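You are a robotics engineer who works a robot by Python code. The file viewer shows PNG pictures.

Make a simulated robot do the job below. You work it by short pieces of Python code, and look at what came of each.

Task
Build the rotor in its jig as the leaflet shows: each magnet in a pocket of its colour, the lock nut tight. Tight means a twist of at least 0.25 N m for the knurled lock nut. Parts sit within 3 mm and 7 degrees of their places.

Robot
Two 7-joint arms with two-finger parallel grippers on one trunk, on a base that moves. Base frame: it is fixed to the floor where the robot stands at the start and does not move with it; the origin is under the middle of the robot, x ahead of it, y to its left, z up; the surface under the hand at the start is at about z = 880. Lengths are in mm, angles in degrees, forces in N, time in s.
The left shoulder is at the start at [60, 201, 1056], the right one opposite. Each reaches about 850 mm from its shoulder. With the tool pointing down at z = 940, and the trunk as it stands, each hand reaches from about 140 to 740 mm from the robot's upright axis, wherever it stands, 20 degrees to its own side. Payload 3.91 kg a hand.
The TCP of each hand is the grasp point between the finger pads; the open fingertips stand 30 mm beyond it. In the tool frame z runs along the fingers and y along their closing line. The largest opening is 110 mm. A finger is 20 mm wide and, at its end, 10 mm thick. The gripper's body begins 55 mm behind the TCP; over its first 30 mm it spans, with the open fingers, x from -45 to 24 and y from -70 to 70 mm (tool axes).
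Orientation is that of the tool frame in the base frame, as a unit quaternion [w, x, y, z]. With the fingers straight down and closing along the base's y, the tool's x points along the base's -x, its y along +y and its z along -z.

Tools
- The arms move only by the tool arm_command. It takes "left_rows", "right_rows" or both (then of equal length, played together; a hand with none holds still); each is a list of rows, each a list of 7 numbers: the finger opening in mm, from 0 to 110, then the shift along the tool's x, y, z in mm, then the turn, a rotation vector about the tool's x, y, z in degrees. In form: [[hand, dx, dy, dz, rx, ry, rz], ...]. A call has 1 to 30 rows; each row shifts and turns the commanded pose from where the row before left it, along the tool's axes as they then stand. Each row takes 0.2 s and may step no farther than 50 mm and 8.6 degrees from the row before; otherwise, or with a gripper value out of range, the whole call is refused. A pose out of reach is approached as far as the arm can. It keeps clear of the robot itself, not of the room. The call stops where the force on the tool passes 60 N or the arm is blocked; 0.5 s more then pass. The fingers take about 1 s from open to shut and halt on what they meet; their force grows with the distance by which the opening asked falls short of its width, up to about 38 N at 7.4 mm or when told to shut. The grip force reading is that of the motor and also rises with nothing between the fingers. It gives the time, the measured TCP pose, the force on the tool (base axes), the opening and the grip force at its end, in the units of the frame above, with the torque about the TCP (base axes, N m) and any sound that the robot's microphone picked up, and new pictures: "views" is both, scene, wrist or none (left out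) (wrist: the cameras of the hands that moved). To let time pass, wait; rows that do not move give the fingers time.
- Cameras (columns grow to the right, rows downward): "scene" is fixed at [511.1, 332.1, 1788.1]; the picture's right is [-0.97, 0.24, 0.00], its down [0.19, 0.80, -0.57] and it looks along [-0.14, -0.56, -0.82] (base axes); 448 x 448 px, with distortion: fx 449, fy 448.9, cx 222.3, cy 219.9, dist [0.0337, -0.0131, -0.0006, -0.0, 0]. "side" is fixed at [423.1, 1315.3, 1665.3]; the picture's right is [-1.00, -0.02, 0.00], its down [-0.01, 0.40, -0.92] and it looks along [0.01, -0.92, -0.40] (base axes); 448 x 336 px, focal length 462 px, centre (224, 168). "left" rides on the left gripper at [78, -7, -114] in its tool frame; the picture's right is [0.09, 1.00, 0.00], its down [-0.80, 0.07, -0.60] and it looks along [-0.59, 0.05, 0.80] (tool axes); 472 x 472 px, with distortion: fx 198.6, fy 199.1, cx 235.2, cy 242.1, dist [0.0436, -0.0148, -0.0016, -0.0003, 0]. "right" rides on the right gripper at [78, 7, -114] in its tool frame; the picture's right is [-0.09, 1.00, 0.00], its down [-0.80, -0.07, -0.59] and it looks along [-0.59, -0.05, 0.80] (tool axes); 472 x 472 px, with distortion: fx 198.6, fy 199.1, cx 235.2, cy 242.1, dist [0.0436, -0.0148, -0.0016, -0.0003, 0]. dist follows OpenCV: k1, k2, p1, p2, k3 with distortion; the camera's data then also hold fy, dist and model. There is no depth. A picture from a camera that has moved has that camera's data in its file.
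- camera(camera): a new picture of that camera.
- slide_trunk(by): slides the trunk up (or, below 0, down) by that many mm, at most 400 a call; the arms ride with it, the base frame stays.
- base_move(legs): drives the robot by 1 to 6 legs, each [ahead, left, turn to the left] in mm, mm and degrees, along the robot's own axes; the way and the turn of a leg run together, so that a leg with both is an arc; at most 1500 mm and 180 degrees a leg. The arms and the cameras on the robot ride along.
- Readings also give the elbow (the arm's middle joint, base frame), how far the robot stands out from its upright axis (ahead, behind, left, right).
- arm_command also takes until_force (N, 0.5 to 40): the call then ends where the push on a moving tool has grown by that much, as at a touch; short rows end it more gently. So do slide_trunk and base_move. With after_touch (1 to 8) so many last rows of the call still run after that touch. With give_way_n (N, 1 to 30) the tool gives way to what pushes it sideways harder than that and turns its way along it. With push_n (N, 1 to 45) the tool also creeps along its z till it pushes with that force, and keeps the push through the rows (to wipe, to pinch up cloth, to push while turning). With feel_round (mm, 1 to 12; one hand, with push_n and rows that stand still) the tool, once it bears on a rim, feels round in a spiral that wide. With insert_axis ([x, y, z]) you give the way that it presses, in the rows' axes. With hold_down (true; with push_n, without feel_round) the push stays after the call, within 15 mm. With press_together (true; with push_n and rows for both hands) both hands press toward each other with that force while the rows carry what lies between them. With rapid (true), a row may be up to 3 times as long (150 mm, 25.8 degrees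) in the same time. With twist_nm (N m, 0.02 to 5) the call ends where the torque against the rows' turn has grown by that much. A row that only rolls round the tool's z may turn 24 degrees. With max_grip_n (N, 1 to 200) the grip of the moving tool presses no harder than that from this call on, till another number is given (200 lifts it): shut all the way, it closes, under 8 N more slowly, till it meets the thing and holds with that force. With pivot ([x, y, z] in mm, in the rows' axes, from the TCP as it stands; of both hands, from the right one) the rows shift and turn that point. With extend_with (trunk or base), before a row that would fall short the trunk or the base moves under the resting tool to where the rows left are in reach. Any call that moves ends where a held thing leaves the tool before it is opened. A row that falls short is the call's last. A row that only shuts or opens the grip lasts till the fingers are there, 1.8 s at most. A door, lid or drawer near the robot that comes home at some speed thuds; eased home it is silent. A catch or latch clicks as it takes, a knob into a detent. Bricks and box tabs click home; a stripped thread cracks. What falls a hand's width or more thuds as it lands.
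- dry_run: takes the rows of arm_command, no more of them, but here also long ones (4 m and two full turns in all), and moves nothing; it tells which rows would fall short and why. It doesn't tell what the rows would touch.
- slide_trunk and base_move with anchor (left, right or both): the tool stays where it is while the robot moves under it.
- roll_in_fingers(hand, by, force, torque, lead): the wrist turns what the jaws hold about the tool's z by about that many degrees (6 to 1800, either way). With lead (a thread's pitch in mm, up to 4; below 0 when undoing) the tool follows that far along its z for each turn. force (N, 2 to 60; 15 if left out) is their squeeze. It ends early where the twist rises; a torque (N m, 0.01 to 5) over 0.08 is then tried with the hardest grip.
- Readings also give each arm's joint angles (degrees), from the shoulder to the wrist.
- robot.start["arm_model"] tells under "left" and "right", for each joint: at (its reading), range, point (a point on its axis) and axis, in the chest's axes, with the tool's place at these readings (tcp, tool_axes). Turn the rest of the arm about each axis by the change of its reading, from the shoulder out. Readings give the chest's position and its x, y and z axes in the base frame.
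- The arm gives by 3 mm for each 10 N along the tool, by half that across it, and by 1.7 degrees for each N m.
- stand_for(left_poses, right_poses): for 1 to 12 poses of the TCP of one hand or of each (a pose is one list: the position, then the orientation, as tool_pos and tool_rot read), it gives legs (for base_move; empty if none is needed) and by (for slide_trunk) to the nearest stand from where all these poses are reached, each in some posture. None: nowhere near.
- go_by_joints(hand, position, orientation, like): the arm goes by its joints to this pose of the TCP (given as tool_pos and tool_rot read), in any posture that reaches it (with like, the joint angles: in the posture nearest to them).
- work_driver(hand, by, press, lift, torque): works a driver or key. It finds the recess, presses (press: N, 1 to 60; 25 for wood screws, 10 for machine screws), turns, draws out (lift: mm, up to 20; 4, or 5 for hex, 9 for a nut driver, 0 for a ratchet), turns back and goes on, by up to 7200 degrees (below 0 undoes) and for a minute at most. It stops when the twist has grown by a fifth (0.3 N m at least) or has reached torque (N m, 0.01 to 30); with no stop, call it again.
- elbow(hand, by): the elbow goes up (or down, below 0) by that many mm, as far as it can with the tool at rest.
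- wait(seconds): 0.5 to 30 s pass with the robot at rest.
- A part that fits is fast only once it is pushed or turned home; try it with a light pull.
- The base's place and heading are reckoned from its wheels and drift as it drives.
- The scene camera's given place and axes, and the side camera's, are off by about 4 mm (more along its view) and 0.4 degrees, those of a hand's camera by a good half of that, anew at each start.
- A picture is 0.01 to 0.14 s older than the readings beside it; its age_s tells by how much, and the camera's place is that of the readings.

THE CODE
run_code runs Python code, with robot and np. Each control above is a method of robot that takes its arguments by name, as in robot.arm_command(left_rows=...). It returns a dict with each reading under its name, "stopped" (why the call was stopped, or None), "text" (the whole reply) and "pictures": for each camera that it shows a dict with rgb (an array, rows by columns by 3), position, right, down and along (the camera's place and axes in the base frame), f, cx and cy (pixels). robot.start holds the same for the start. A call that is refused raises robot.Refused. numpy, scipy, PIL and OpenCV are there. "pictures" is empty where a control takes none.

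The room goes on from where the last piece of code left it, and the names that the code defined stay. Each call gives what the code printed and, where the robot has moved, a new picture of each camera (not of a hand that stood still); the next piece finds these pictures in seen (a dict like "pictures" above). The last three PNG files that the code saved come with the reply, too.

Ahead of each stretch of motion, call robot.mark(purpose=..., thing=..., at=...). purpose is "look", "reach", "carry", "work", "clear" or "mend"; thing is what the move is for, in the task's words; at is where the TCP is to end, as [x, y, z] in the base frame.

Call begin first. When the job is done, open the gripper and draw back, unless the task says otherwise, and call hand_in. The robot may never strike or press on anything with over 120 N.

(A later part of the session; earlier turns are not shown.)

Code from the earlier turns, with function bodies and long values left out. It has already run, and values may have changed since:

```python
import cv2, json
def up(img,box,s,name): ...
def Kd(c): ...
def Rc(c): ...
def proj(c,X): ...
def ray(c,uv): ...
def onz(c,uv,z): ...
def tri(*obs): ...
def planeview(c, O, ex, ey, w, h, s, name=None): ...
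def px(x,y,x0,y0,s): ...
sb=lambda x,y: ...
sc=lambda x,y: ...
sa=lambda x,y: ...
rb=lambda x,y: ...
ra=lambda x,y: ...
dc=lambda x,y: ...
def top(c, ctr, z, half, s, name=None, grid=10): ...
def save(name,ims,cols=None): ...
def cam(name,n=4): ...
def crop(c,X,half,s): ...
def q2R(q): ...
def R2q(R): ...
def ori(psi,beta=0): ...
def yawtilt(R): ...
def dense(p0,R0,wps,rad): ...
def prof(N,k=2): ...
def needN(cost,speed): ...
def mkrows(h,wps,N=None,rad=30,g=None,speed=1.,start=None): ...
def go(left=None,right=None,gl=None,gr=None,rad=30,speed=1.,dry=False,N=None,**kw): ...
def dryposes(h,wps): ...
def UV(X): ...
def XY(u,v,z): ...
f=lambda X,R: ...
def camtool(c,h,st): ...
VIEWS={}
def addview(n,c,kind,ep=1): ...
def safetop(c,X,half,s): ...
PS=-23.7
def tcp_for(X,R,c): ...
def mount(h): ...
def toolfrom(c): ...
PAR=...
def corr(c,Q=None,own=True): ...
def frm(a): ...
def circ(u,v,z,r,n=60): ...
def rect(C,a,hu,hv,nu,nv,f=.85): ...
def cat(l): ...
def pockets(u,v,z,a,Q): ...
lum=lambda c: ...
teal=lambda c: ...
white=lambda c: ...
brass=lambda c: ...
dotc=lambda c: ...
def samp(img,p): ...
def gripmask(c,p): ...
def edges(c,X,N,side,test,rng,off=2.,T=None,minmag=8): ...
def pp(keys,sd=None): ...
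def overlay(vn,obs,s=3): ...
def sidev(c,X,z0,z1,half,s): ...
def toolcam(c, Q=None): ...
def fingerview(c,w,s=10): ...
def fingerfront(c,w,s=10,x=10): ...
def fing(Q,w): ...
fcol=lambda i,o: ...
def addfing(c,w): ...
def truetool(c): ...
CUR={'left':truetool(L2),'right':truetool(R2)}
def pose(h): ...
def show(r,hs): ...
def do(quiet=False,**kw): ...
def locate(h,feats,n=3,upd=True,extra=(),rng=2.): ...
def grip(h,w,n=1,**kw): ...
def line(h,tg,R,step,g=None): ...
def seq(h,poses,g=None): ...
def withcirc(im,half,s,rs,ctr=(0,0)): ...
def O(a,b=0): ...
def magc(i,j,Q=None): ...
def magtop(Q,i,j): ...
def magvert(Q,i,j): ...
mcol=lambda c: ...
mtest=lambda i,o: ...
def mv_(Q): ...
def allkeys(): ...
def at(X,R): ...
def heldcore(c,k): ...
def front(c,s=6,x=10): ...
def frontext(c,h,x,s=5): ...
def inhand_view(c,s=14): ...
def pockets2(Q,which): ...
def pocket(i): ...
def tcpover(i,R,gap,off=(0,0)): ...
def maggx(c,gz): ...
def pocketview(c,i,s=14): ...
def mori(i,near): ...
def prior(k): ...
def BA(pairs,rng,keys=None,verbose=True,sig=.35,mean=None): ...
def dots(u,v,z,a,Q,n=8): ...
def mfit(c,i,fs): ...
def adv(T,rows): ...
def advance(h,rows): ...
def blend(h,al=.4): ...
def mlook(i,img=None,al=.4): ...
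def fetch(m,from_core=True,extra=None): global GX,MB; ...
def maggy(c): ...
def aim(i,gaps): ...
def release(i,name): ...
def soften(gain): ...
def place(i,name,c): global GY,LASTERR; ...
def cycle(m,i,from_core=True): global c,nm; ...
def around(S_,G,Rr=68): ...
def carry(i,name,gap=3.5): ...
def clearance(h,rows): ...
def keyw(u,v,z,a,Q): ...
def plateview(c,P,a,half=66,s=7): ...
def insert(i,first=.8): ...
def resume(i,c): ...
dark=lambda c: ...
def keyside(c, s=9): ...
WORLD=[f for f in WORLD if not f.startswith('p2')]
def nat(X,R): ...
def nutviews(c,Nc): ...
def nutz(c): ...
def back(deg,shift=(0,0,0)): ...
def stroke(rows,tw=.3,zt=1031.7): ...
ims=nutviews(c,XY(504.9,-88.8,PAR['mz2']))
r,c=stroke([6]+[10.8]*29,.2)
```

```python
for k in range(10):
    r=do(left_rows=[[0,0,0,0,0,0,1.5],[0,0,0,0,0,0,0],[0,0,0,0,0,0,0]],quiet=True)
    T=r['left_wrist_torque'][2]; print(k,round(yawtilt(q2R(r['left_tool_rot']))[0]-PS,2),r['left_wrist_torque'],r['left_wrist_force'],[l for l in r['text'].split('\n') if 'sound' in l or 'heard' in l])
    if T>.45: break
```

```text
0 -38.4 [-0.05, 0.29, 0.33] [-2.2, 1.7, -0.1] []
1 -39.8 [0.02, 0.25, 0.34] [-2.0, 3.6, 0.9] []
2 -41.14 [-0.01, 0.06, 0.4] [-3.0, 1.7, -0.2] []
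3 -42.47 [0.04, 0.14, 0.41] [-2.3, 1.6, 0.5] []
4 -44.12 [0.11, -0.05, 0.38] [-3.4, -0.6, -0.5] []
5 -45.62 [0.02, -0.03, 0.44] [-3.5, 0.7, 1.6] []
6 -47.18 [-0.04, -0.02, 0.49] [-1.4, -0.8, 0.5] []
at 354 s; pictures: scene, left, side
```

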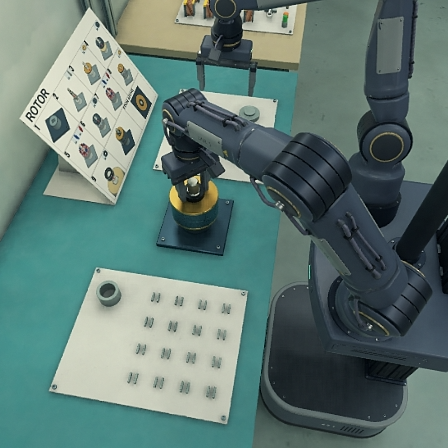

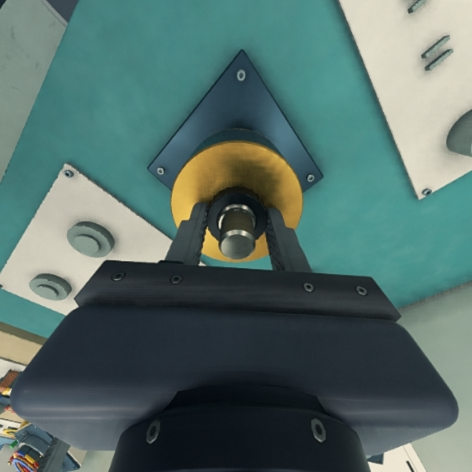

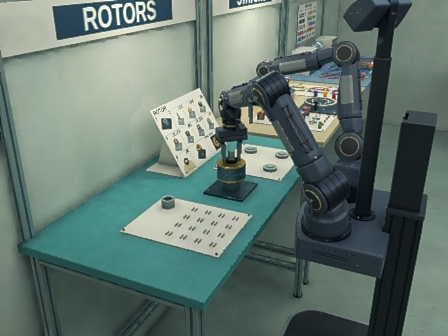

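```python
p,R=CUR['left']; end=XY(430,40,1130)
robot.mark(purpose='clear',thing='lock nut',at=end.tolist())
r=grip('left',66)
c=locate('left',WORLD+['qt']); print(nutz(c)); ims=nutviews(c,XY(504.9,-88.8,PAR['mz2']))
p,R=CUR['left']
go(left=[(p+[0,0,85],R),(end,R)],rad=30,speed=.6,gl=lambda s:66 if s<.4 else 100)
save('a.png',ims)
cl=locate('left',WORLD+['qt']); Sx=addview('S7',cam('scene',6),'scene'); Dx=addview('D7',cam('side',6),'side')
save('b.png',[sidev(corr(k),XY(504.9,-88.8,0),880,1060,70,4.5) for k in(Dx,cl,Sx)])
save('c.png',[crop(Sx,XY(505,-89,970),45,7),crop(cl,XY(505,-89,970),75,4.2),crop(Dx,XY(505,-89,970),32,9.8)])
```

```text
left UV [ 504.8  -88.4 1032.5] read-cur [0.3 0.1 1.5] yaw -47.9 [-0.1, 0.1, -0.0] F [-0.2  0.1  0. ] T [-0.01 -0.03  0.01] w 66.2 0.1
  t 354.9 stopped None []
L125 n 98 vis UV [ 505.6  -88.6 1031.9] yaw -47.93 [-0.03, 0.01, -0.0] vis-cur [ 1.1 -0.2  0.8] [-0.12 -0.25 -0.71] own [-0.3   0.05 -0.02  0.07  0.06  0.02] sd [0.22 0.22 0.12]
(1011.46, 24)
left UV [ 428.5   39.7 1128.2] read-cur [-1.5 -0.3 -1.8] yaw -47.9 [-0.2, -0.3, 0.0] F [-0.1 -0.6 -0.2] T [-0.01 -0.    0.  ] w 100.2 0.0
  t 357.4 stopped None []
L126 n 82 vis UV [ 428.8   40.3 1127.7] yaw -47.93 [-0.1, -0.15, 0.0] vis-cur [-1.2  0.3 -2.3] [-0.07 -0.16  0.01] own [ 0.03  0.26  0.28 -0.   -0.01  0.03] sd [0.3  0.31 0.25]
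at 357 s; pictures: scene, left, side, a.png, b.png, c.png
```

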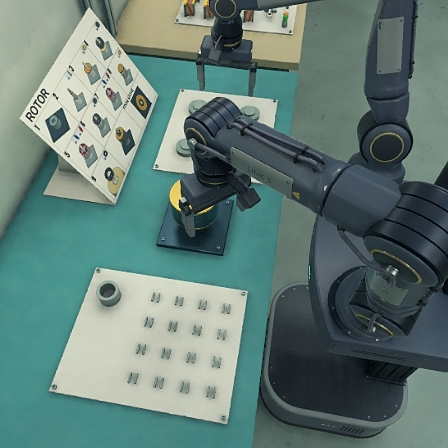

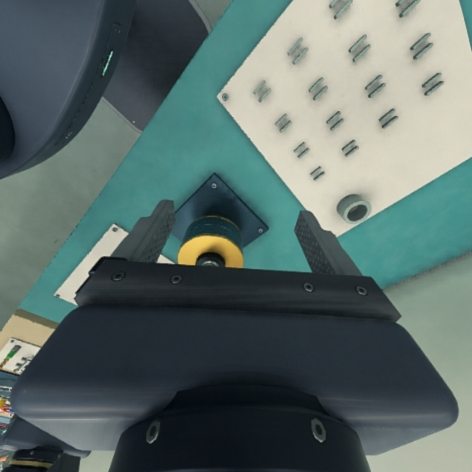

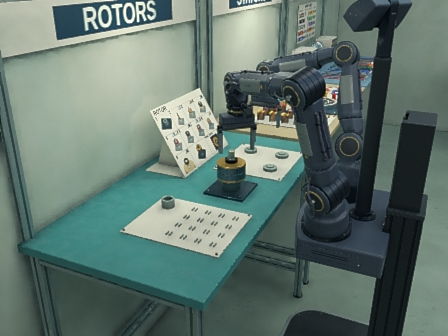

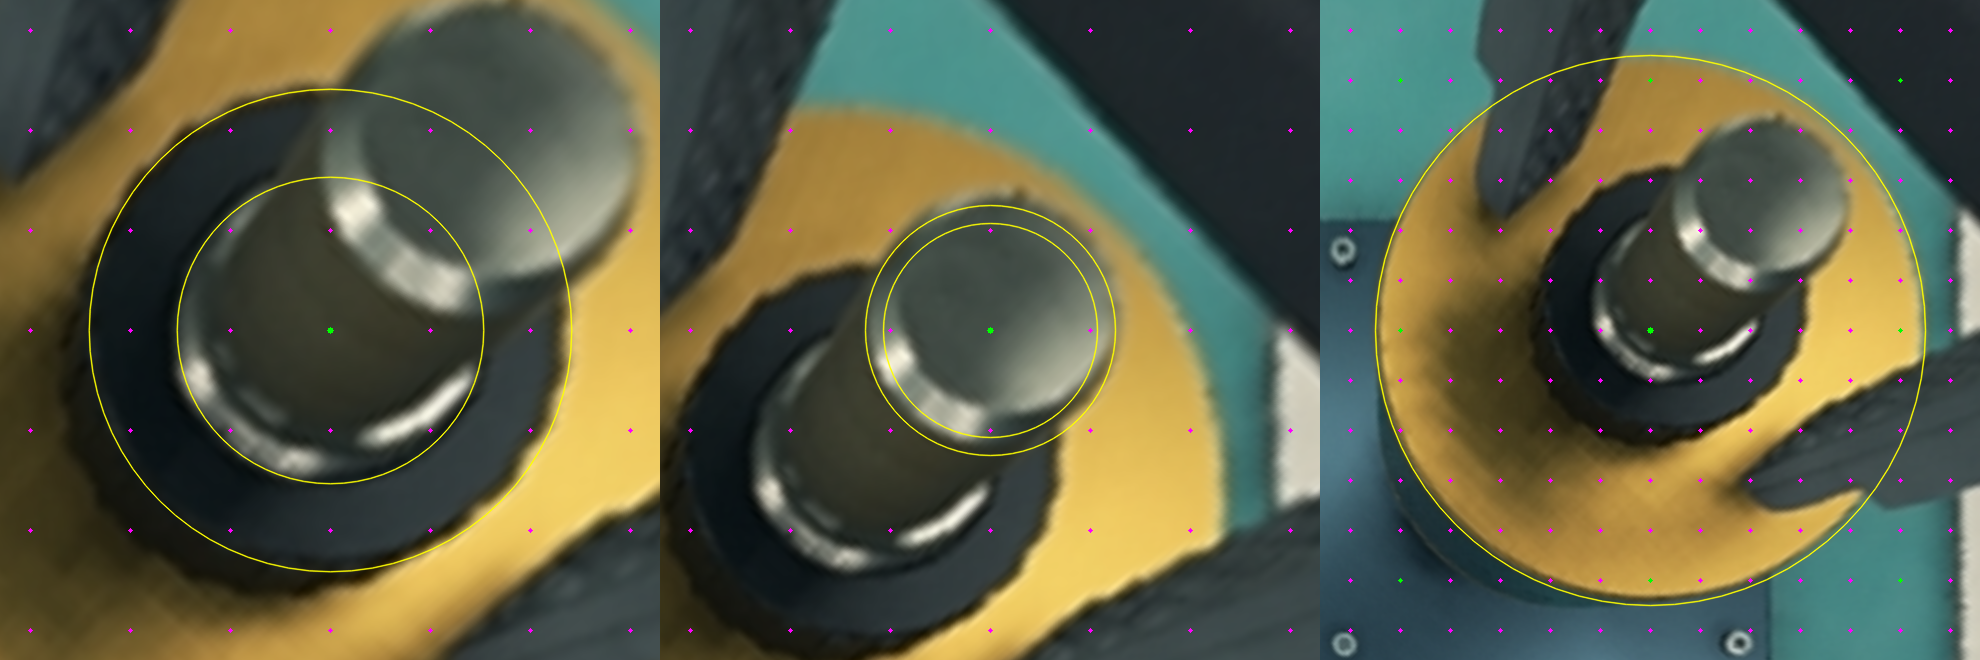

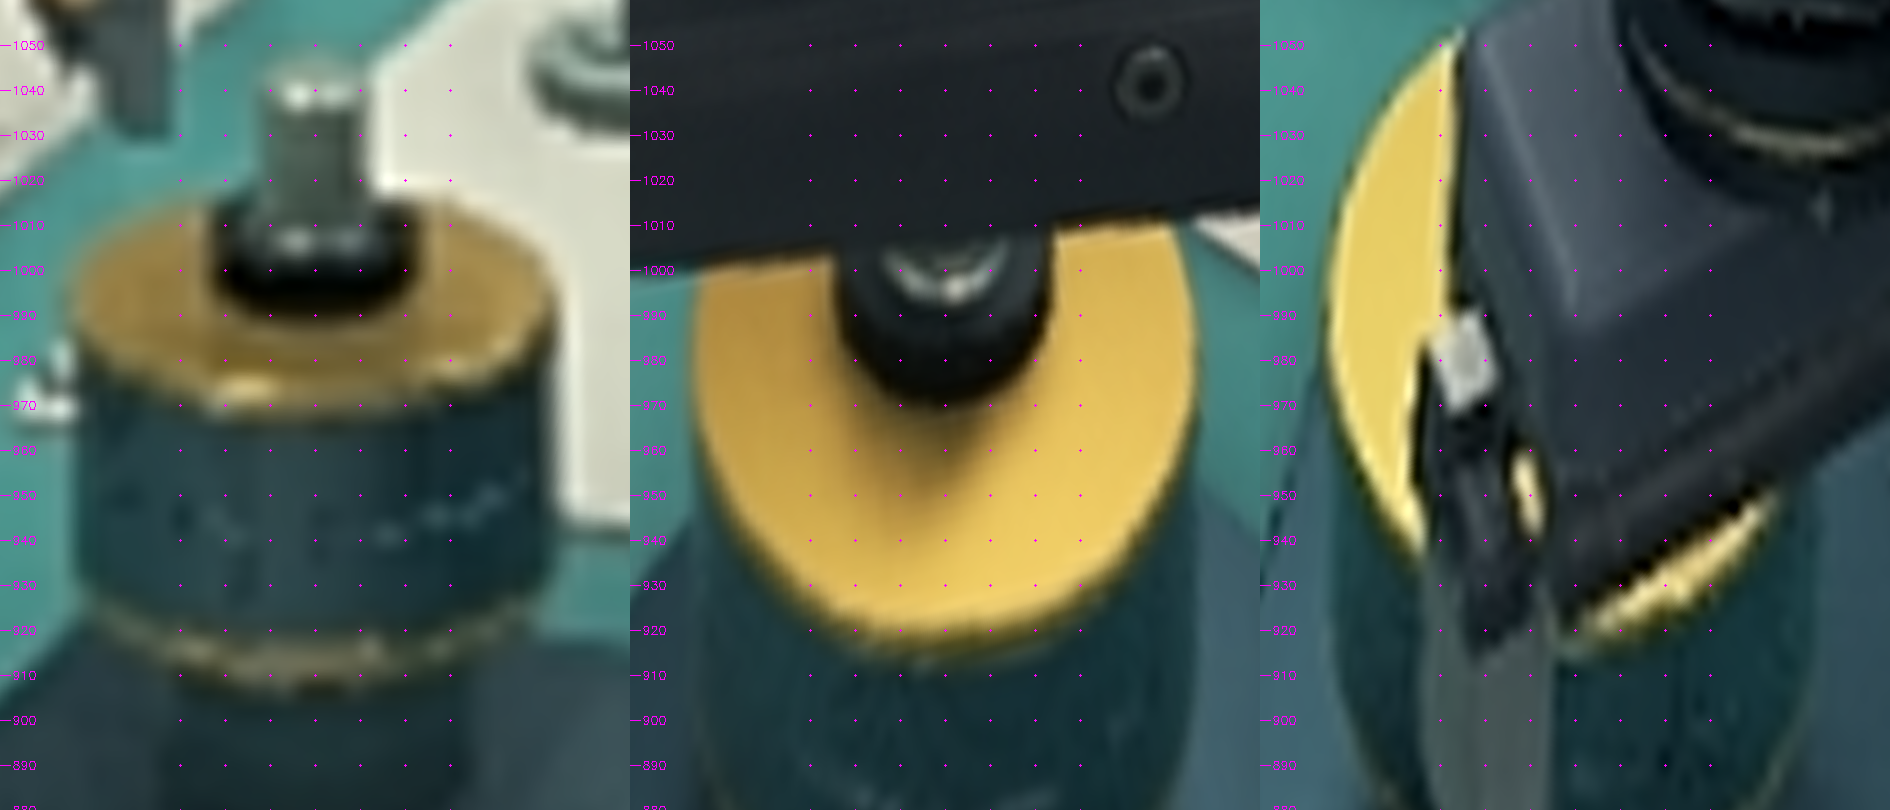

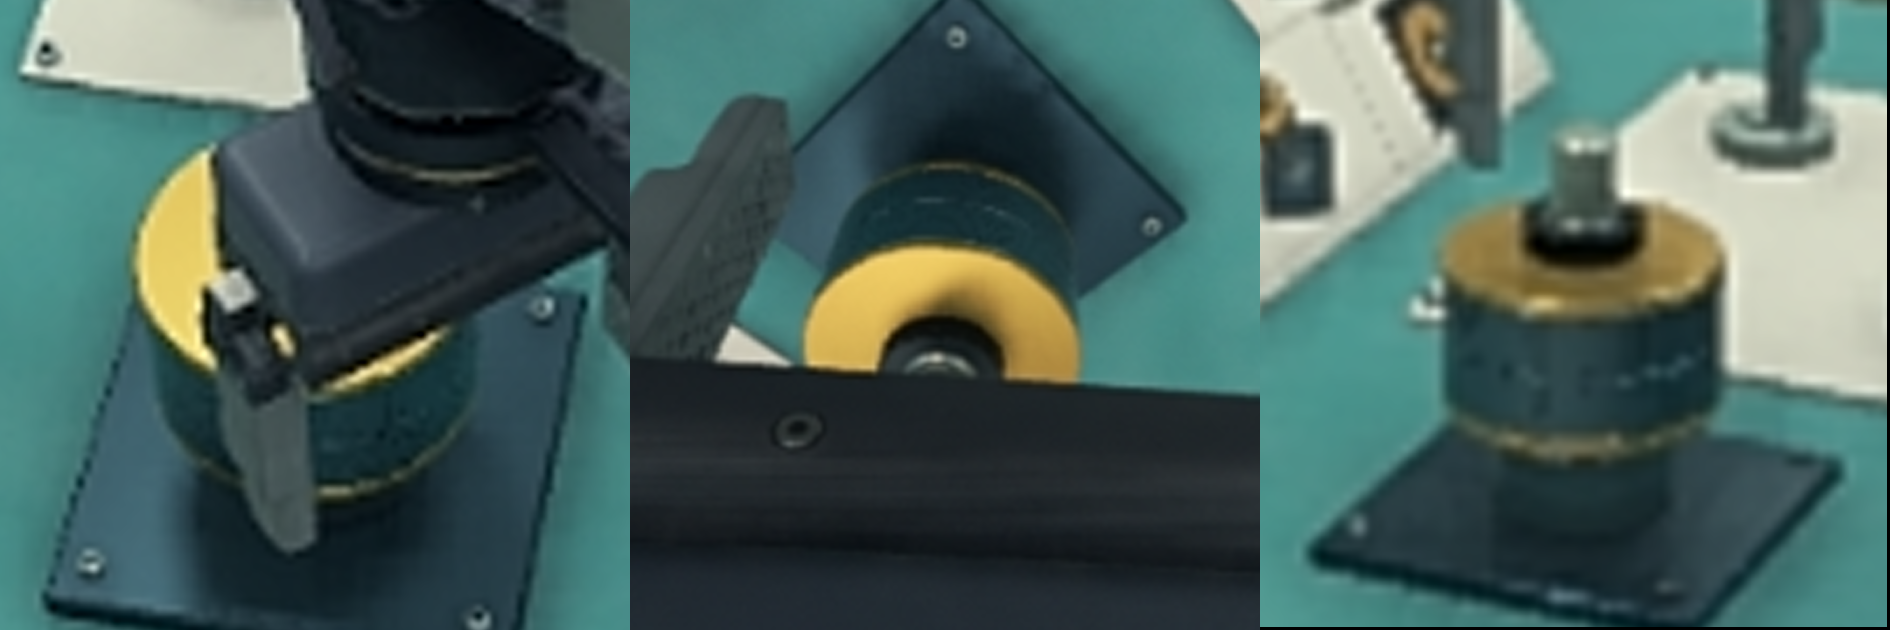

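```python
from scipy.ndimage import gaussian_filter, binary_erosion
C0=XY(504.9,-88.7,0)
def tex(v):
    c=VIEWS[v]; im=top(corr(c),C0,997.8,56,4,grid=0).astype(float); n=im.shape[0]; yy,xx=np.mgrid[:n,:n]; rr=np.hypot(yy-n/2,xx-n/2)/4
    m=binary_erosion((im[...,0]>1.5*im[...,2])&(im[...,0]>110)&(rr<53)&(rr>27),iterations=8)
    g=np.log(im[...,:2].mean(-1)+1); hp=(g-gaussian_filter(g,7))*gaussian_filter(m*1.,2)*m
    return hp,m
hps={v:tex(v) for v in('L113','L114','L115','L117','L121','L123','L124','L125')}
def rotmatch(a,b):
    A,ma=hps[a];B,mb=hps[b]; n=A.shape[0]; best=[]
    for ang in np.arange(-20,20.1,.5):
        M=cv2.getRotationMatrix2D((n/2,n/2),ang,1); Ar=cv2.warpAffine(A,M,(n,n)).astype(np.float32)
        cc=cv2.matchTemplate(np.pad(B.astype(np.float32),6),Ar,cv2.TM_CCORR_NORMED); best.append((round(float(cc.max()),3),ang))
    return sorted(best)[::-1][:4],round(float(np.median([x[0] for x in best])),3)
for a,b in(('L115','L117'),('L117','L123'),('L117','L125'),('L123','L125'),('L123','L124'),('L115','L125')): print(a,b,rotmatch(a,b))
def orient(v):
    hp,m=hps[v]; n=hp.shape[0]; out=[]
    for ang in np.arange(-45,45,.5):
        Ar=cv2.warpAffine(hp,cv2.getRotationMatrix2D((n/2,n/2),ang,1),(n,n)); out.append(((Ar.sum(0)**2).sum()+(Ar.sum(1)**2).sum(),ang))
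    return [x[1] for x in sorted(out)[::-1][:3]]
print({v:orient(v) for v in hps})
save('a.png',[np.clip(128+hps[v][0]*2500,0,255).astype(np.uint8)[...,None].repeat(3,2) for v in('L117','L123','L124','L125')],4)
save('b.png',[withcirc(top(corr(VIEWS[v]),C0,997.8,36,9,grid=0),36,9,[24.1]) for v in('L117','L125','L126')])
```

```text
L115 L117 ([(0.358, np.float64(0.5)), (0.35, np.float64(1.0)), (0.35, np.float64(0.0)), (0.349, np.float64(-0.5))], 0.241)
L117 L123 ([(0.516, np.float64(0.5)), (0.509, np.float64(1.0)), (0.504, np.float64(0.0)), (0.499, np.float64(-0.5))], 0.221)
L117 L125 ([(0.181, np.float64(-4.0)), (0.181, np.float64(-4.5)), (0.181, np.float64(-5.0)), (0.181, np.float64(-5.5))], 0.145)
L123 L125 ([(0.208, np.float64(-4.5)), (0.208, np.float64(-5.0)), (0.207, np.float64(-4.0)), (0.207, np.float64(-5.5))], 0.159)
L123 L124 ([(0.154, np.float64(11.0)), (0.153, np.float64(11.5)), (0.153, np.float64(10.5)), (0.151, np.float64(10.0))], 0.126)
L115 L125 ([(0.204, np.float64(2.5)), (0.204, np.float64(2.0)), (0.202, np.float64(1.5)), (0.201, np.float64(3.0))], 0.169)
{'L113': [np.float64(0.0), np.float64(0.5), np.float64(1.5)], 'L114': [np.float64(-40.5), np.float64(-41.0), np.float64(-41.5)], 'L115': [np.float64(11.0), np.float64(10.5), np.float64(11.5)], 'L117': [np.float64(-20.0), np.float64(-19.5), np.float64(-20.5)], 'L121': [np.float64(-20.5), np.float64(-20.0), np.float64(-21.0)], 'L123': [np.float64(-29.5), np.float64(-29.0), np.float64(-28.5)], 'L124': [np.float64(-42.0), np.float64(-42.5), np.float64(-41.5)], 'L125': [np.float64(-31.0), np.float64(-30.5), np.float64(-31.5)]}
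at 357 s; pictures: a.png, b.png
```

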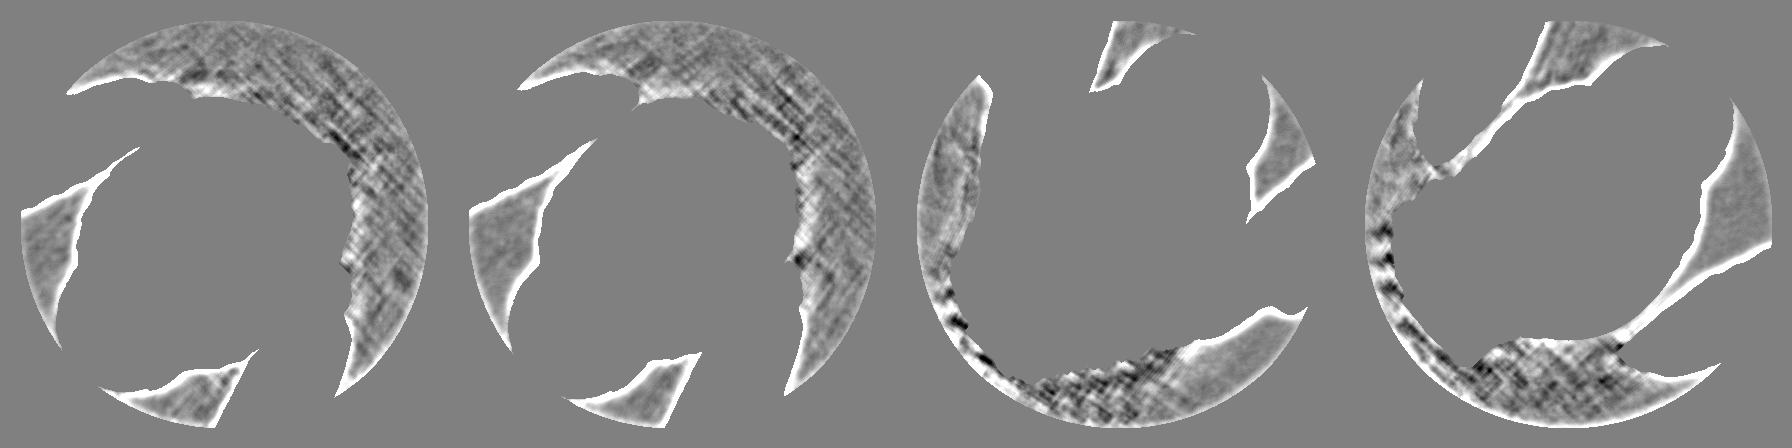

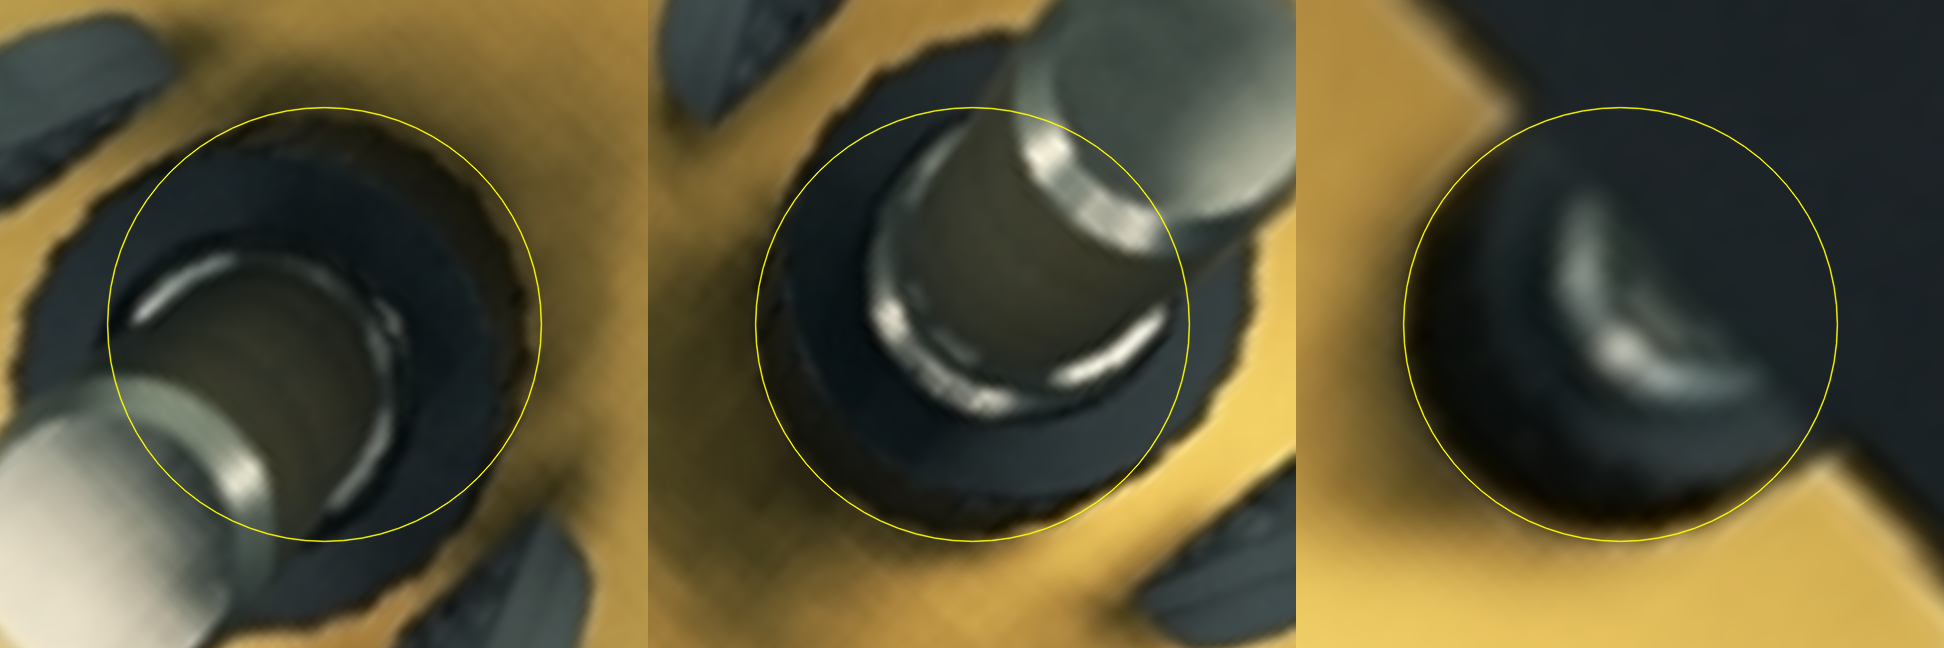

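Request:
hand_in()

```text
Handed in.
```

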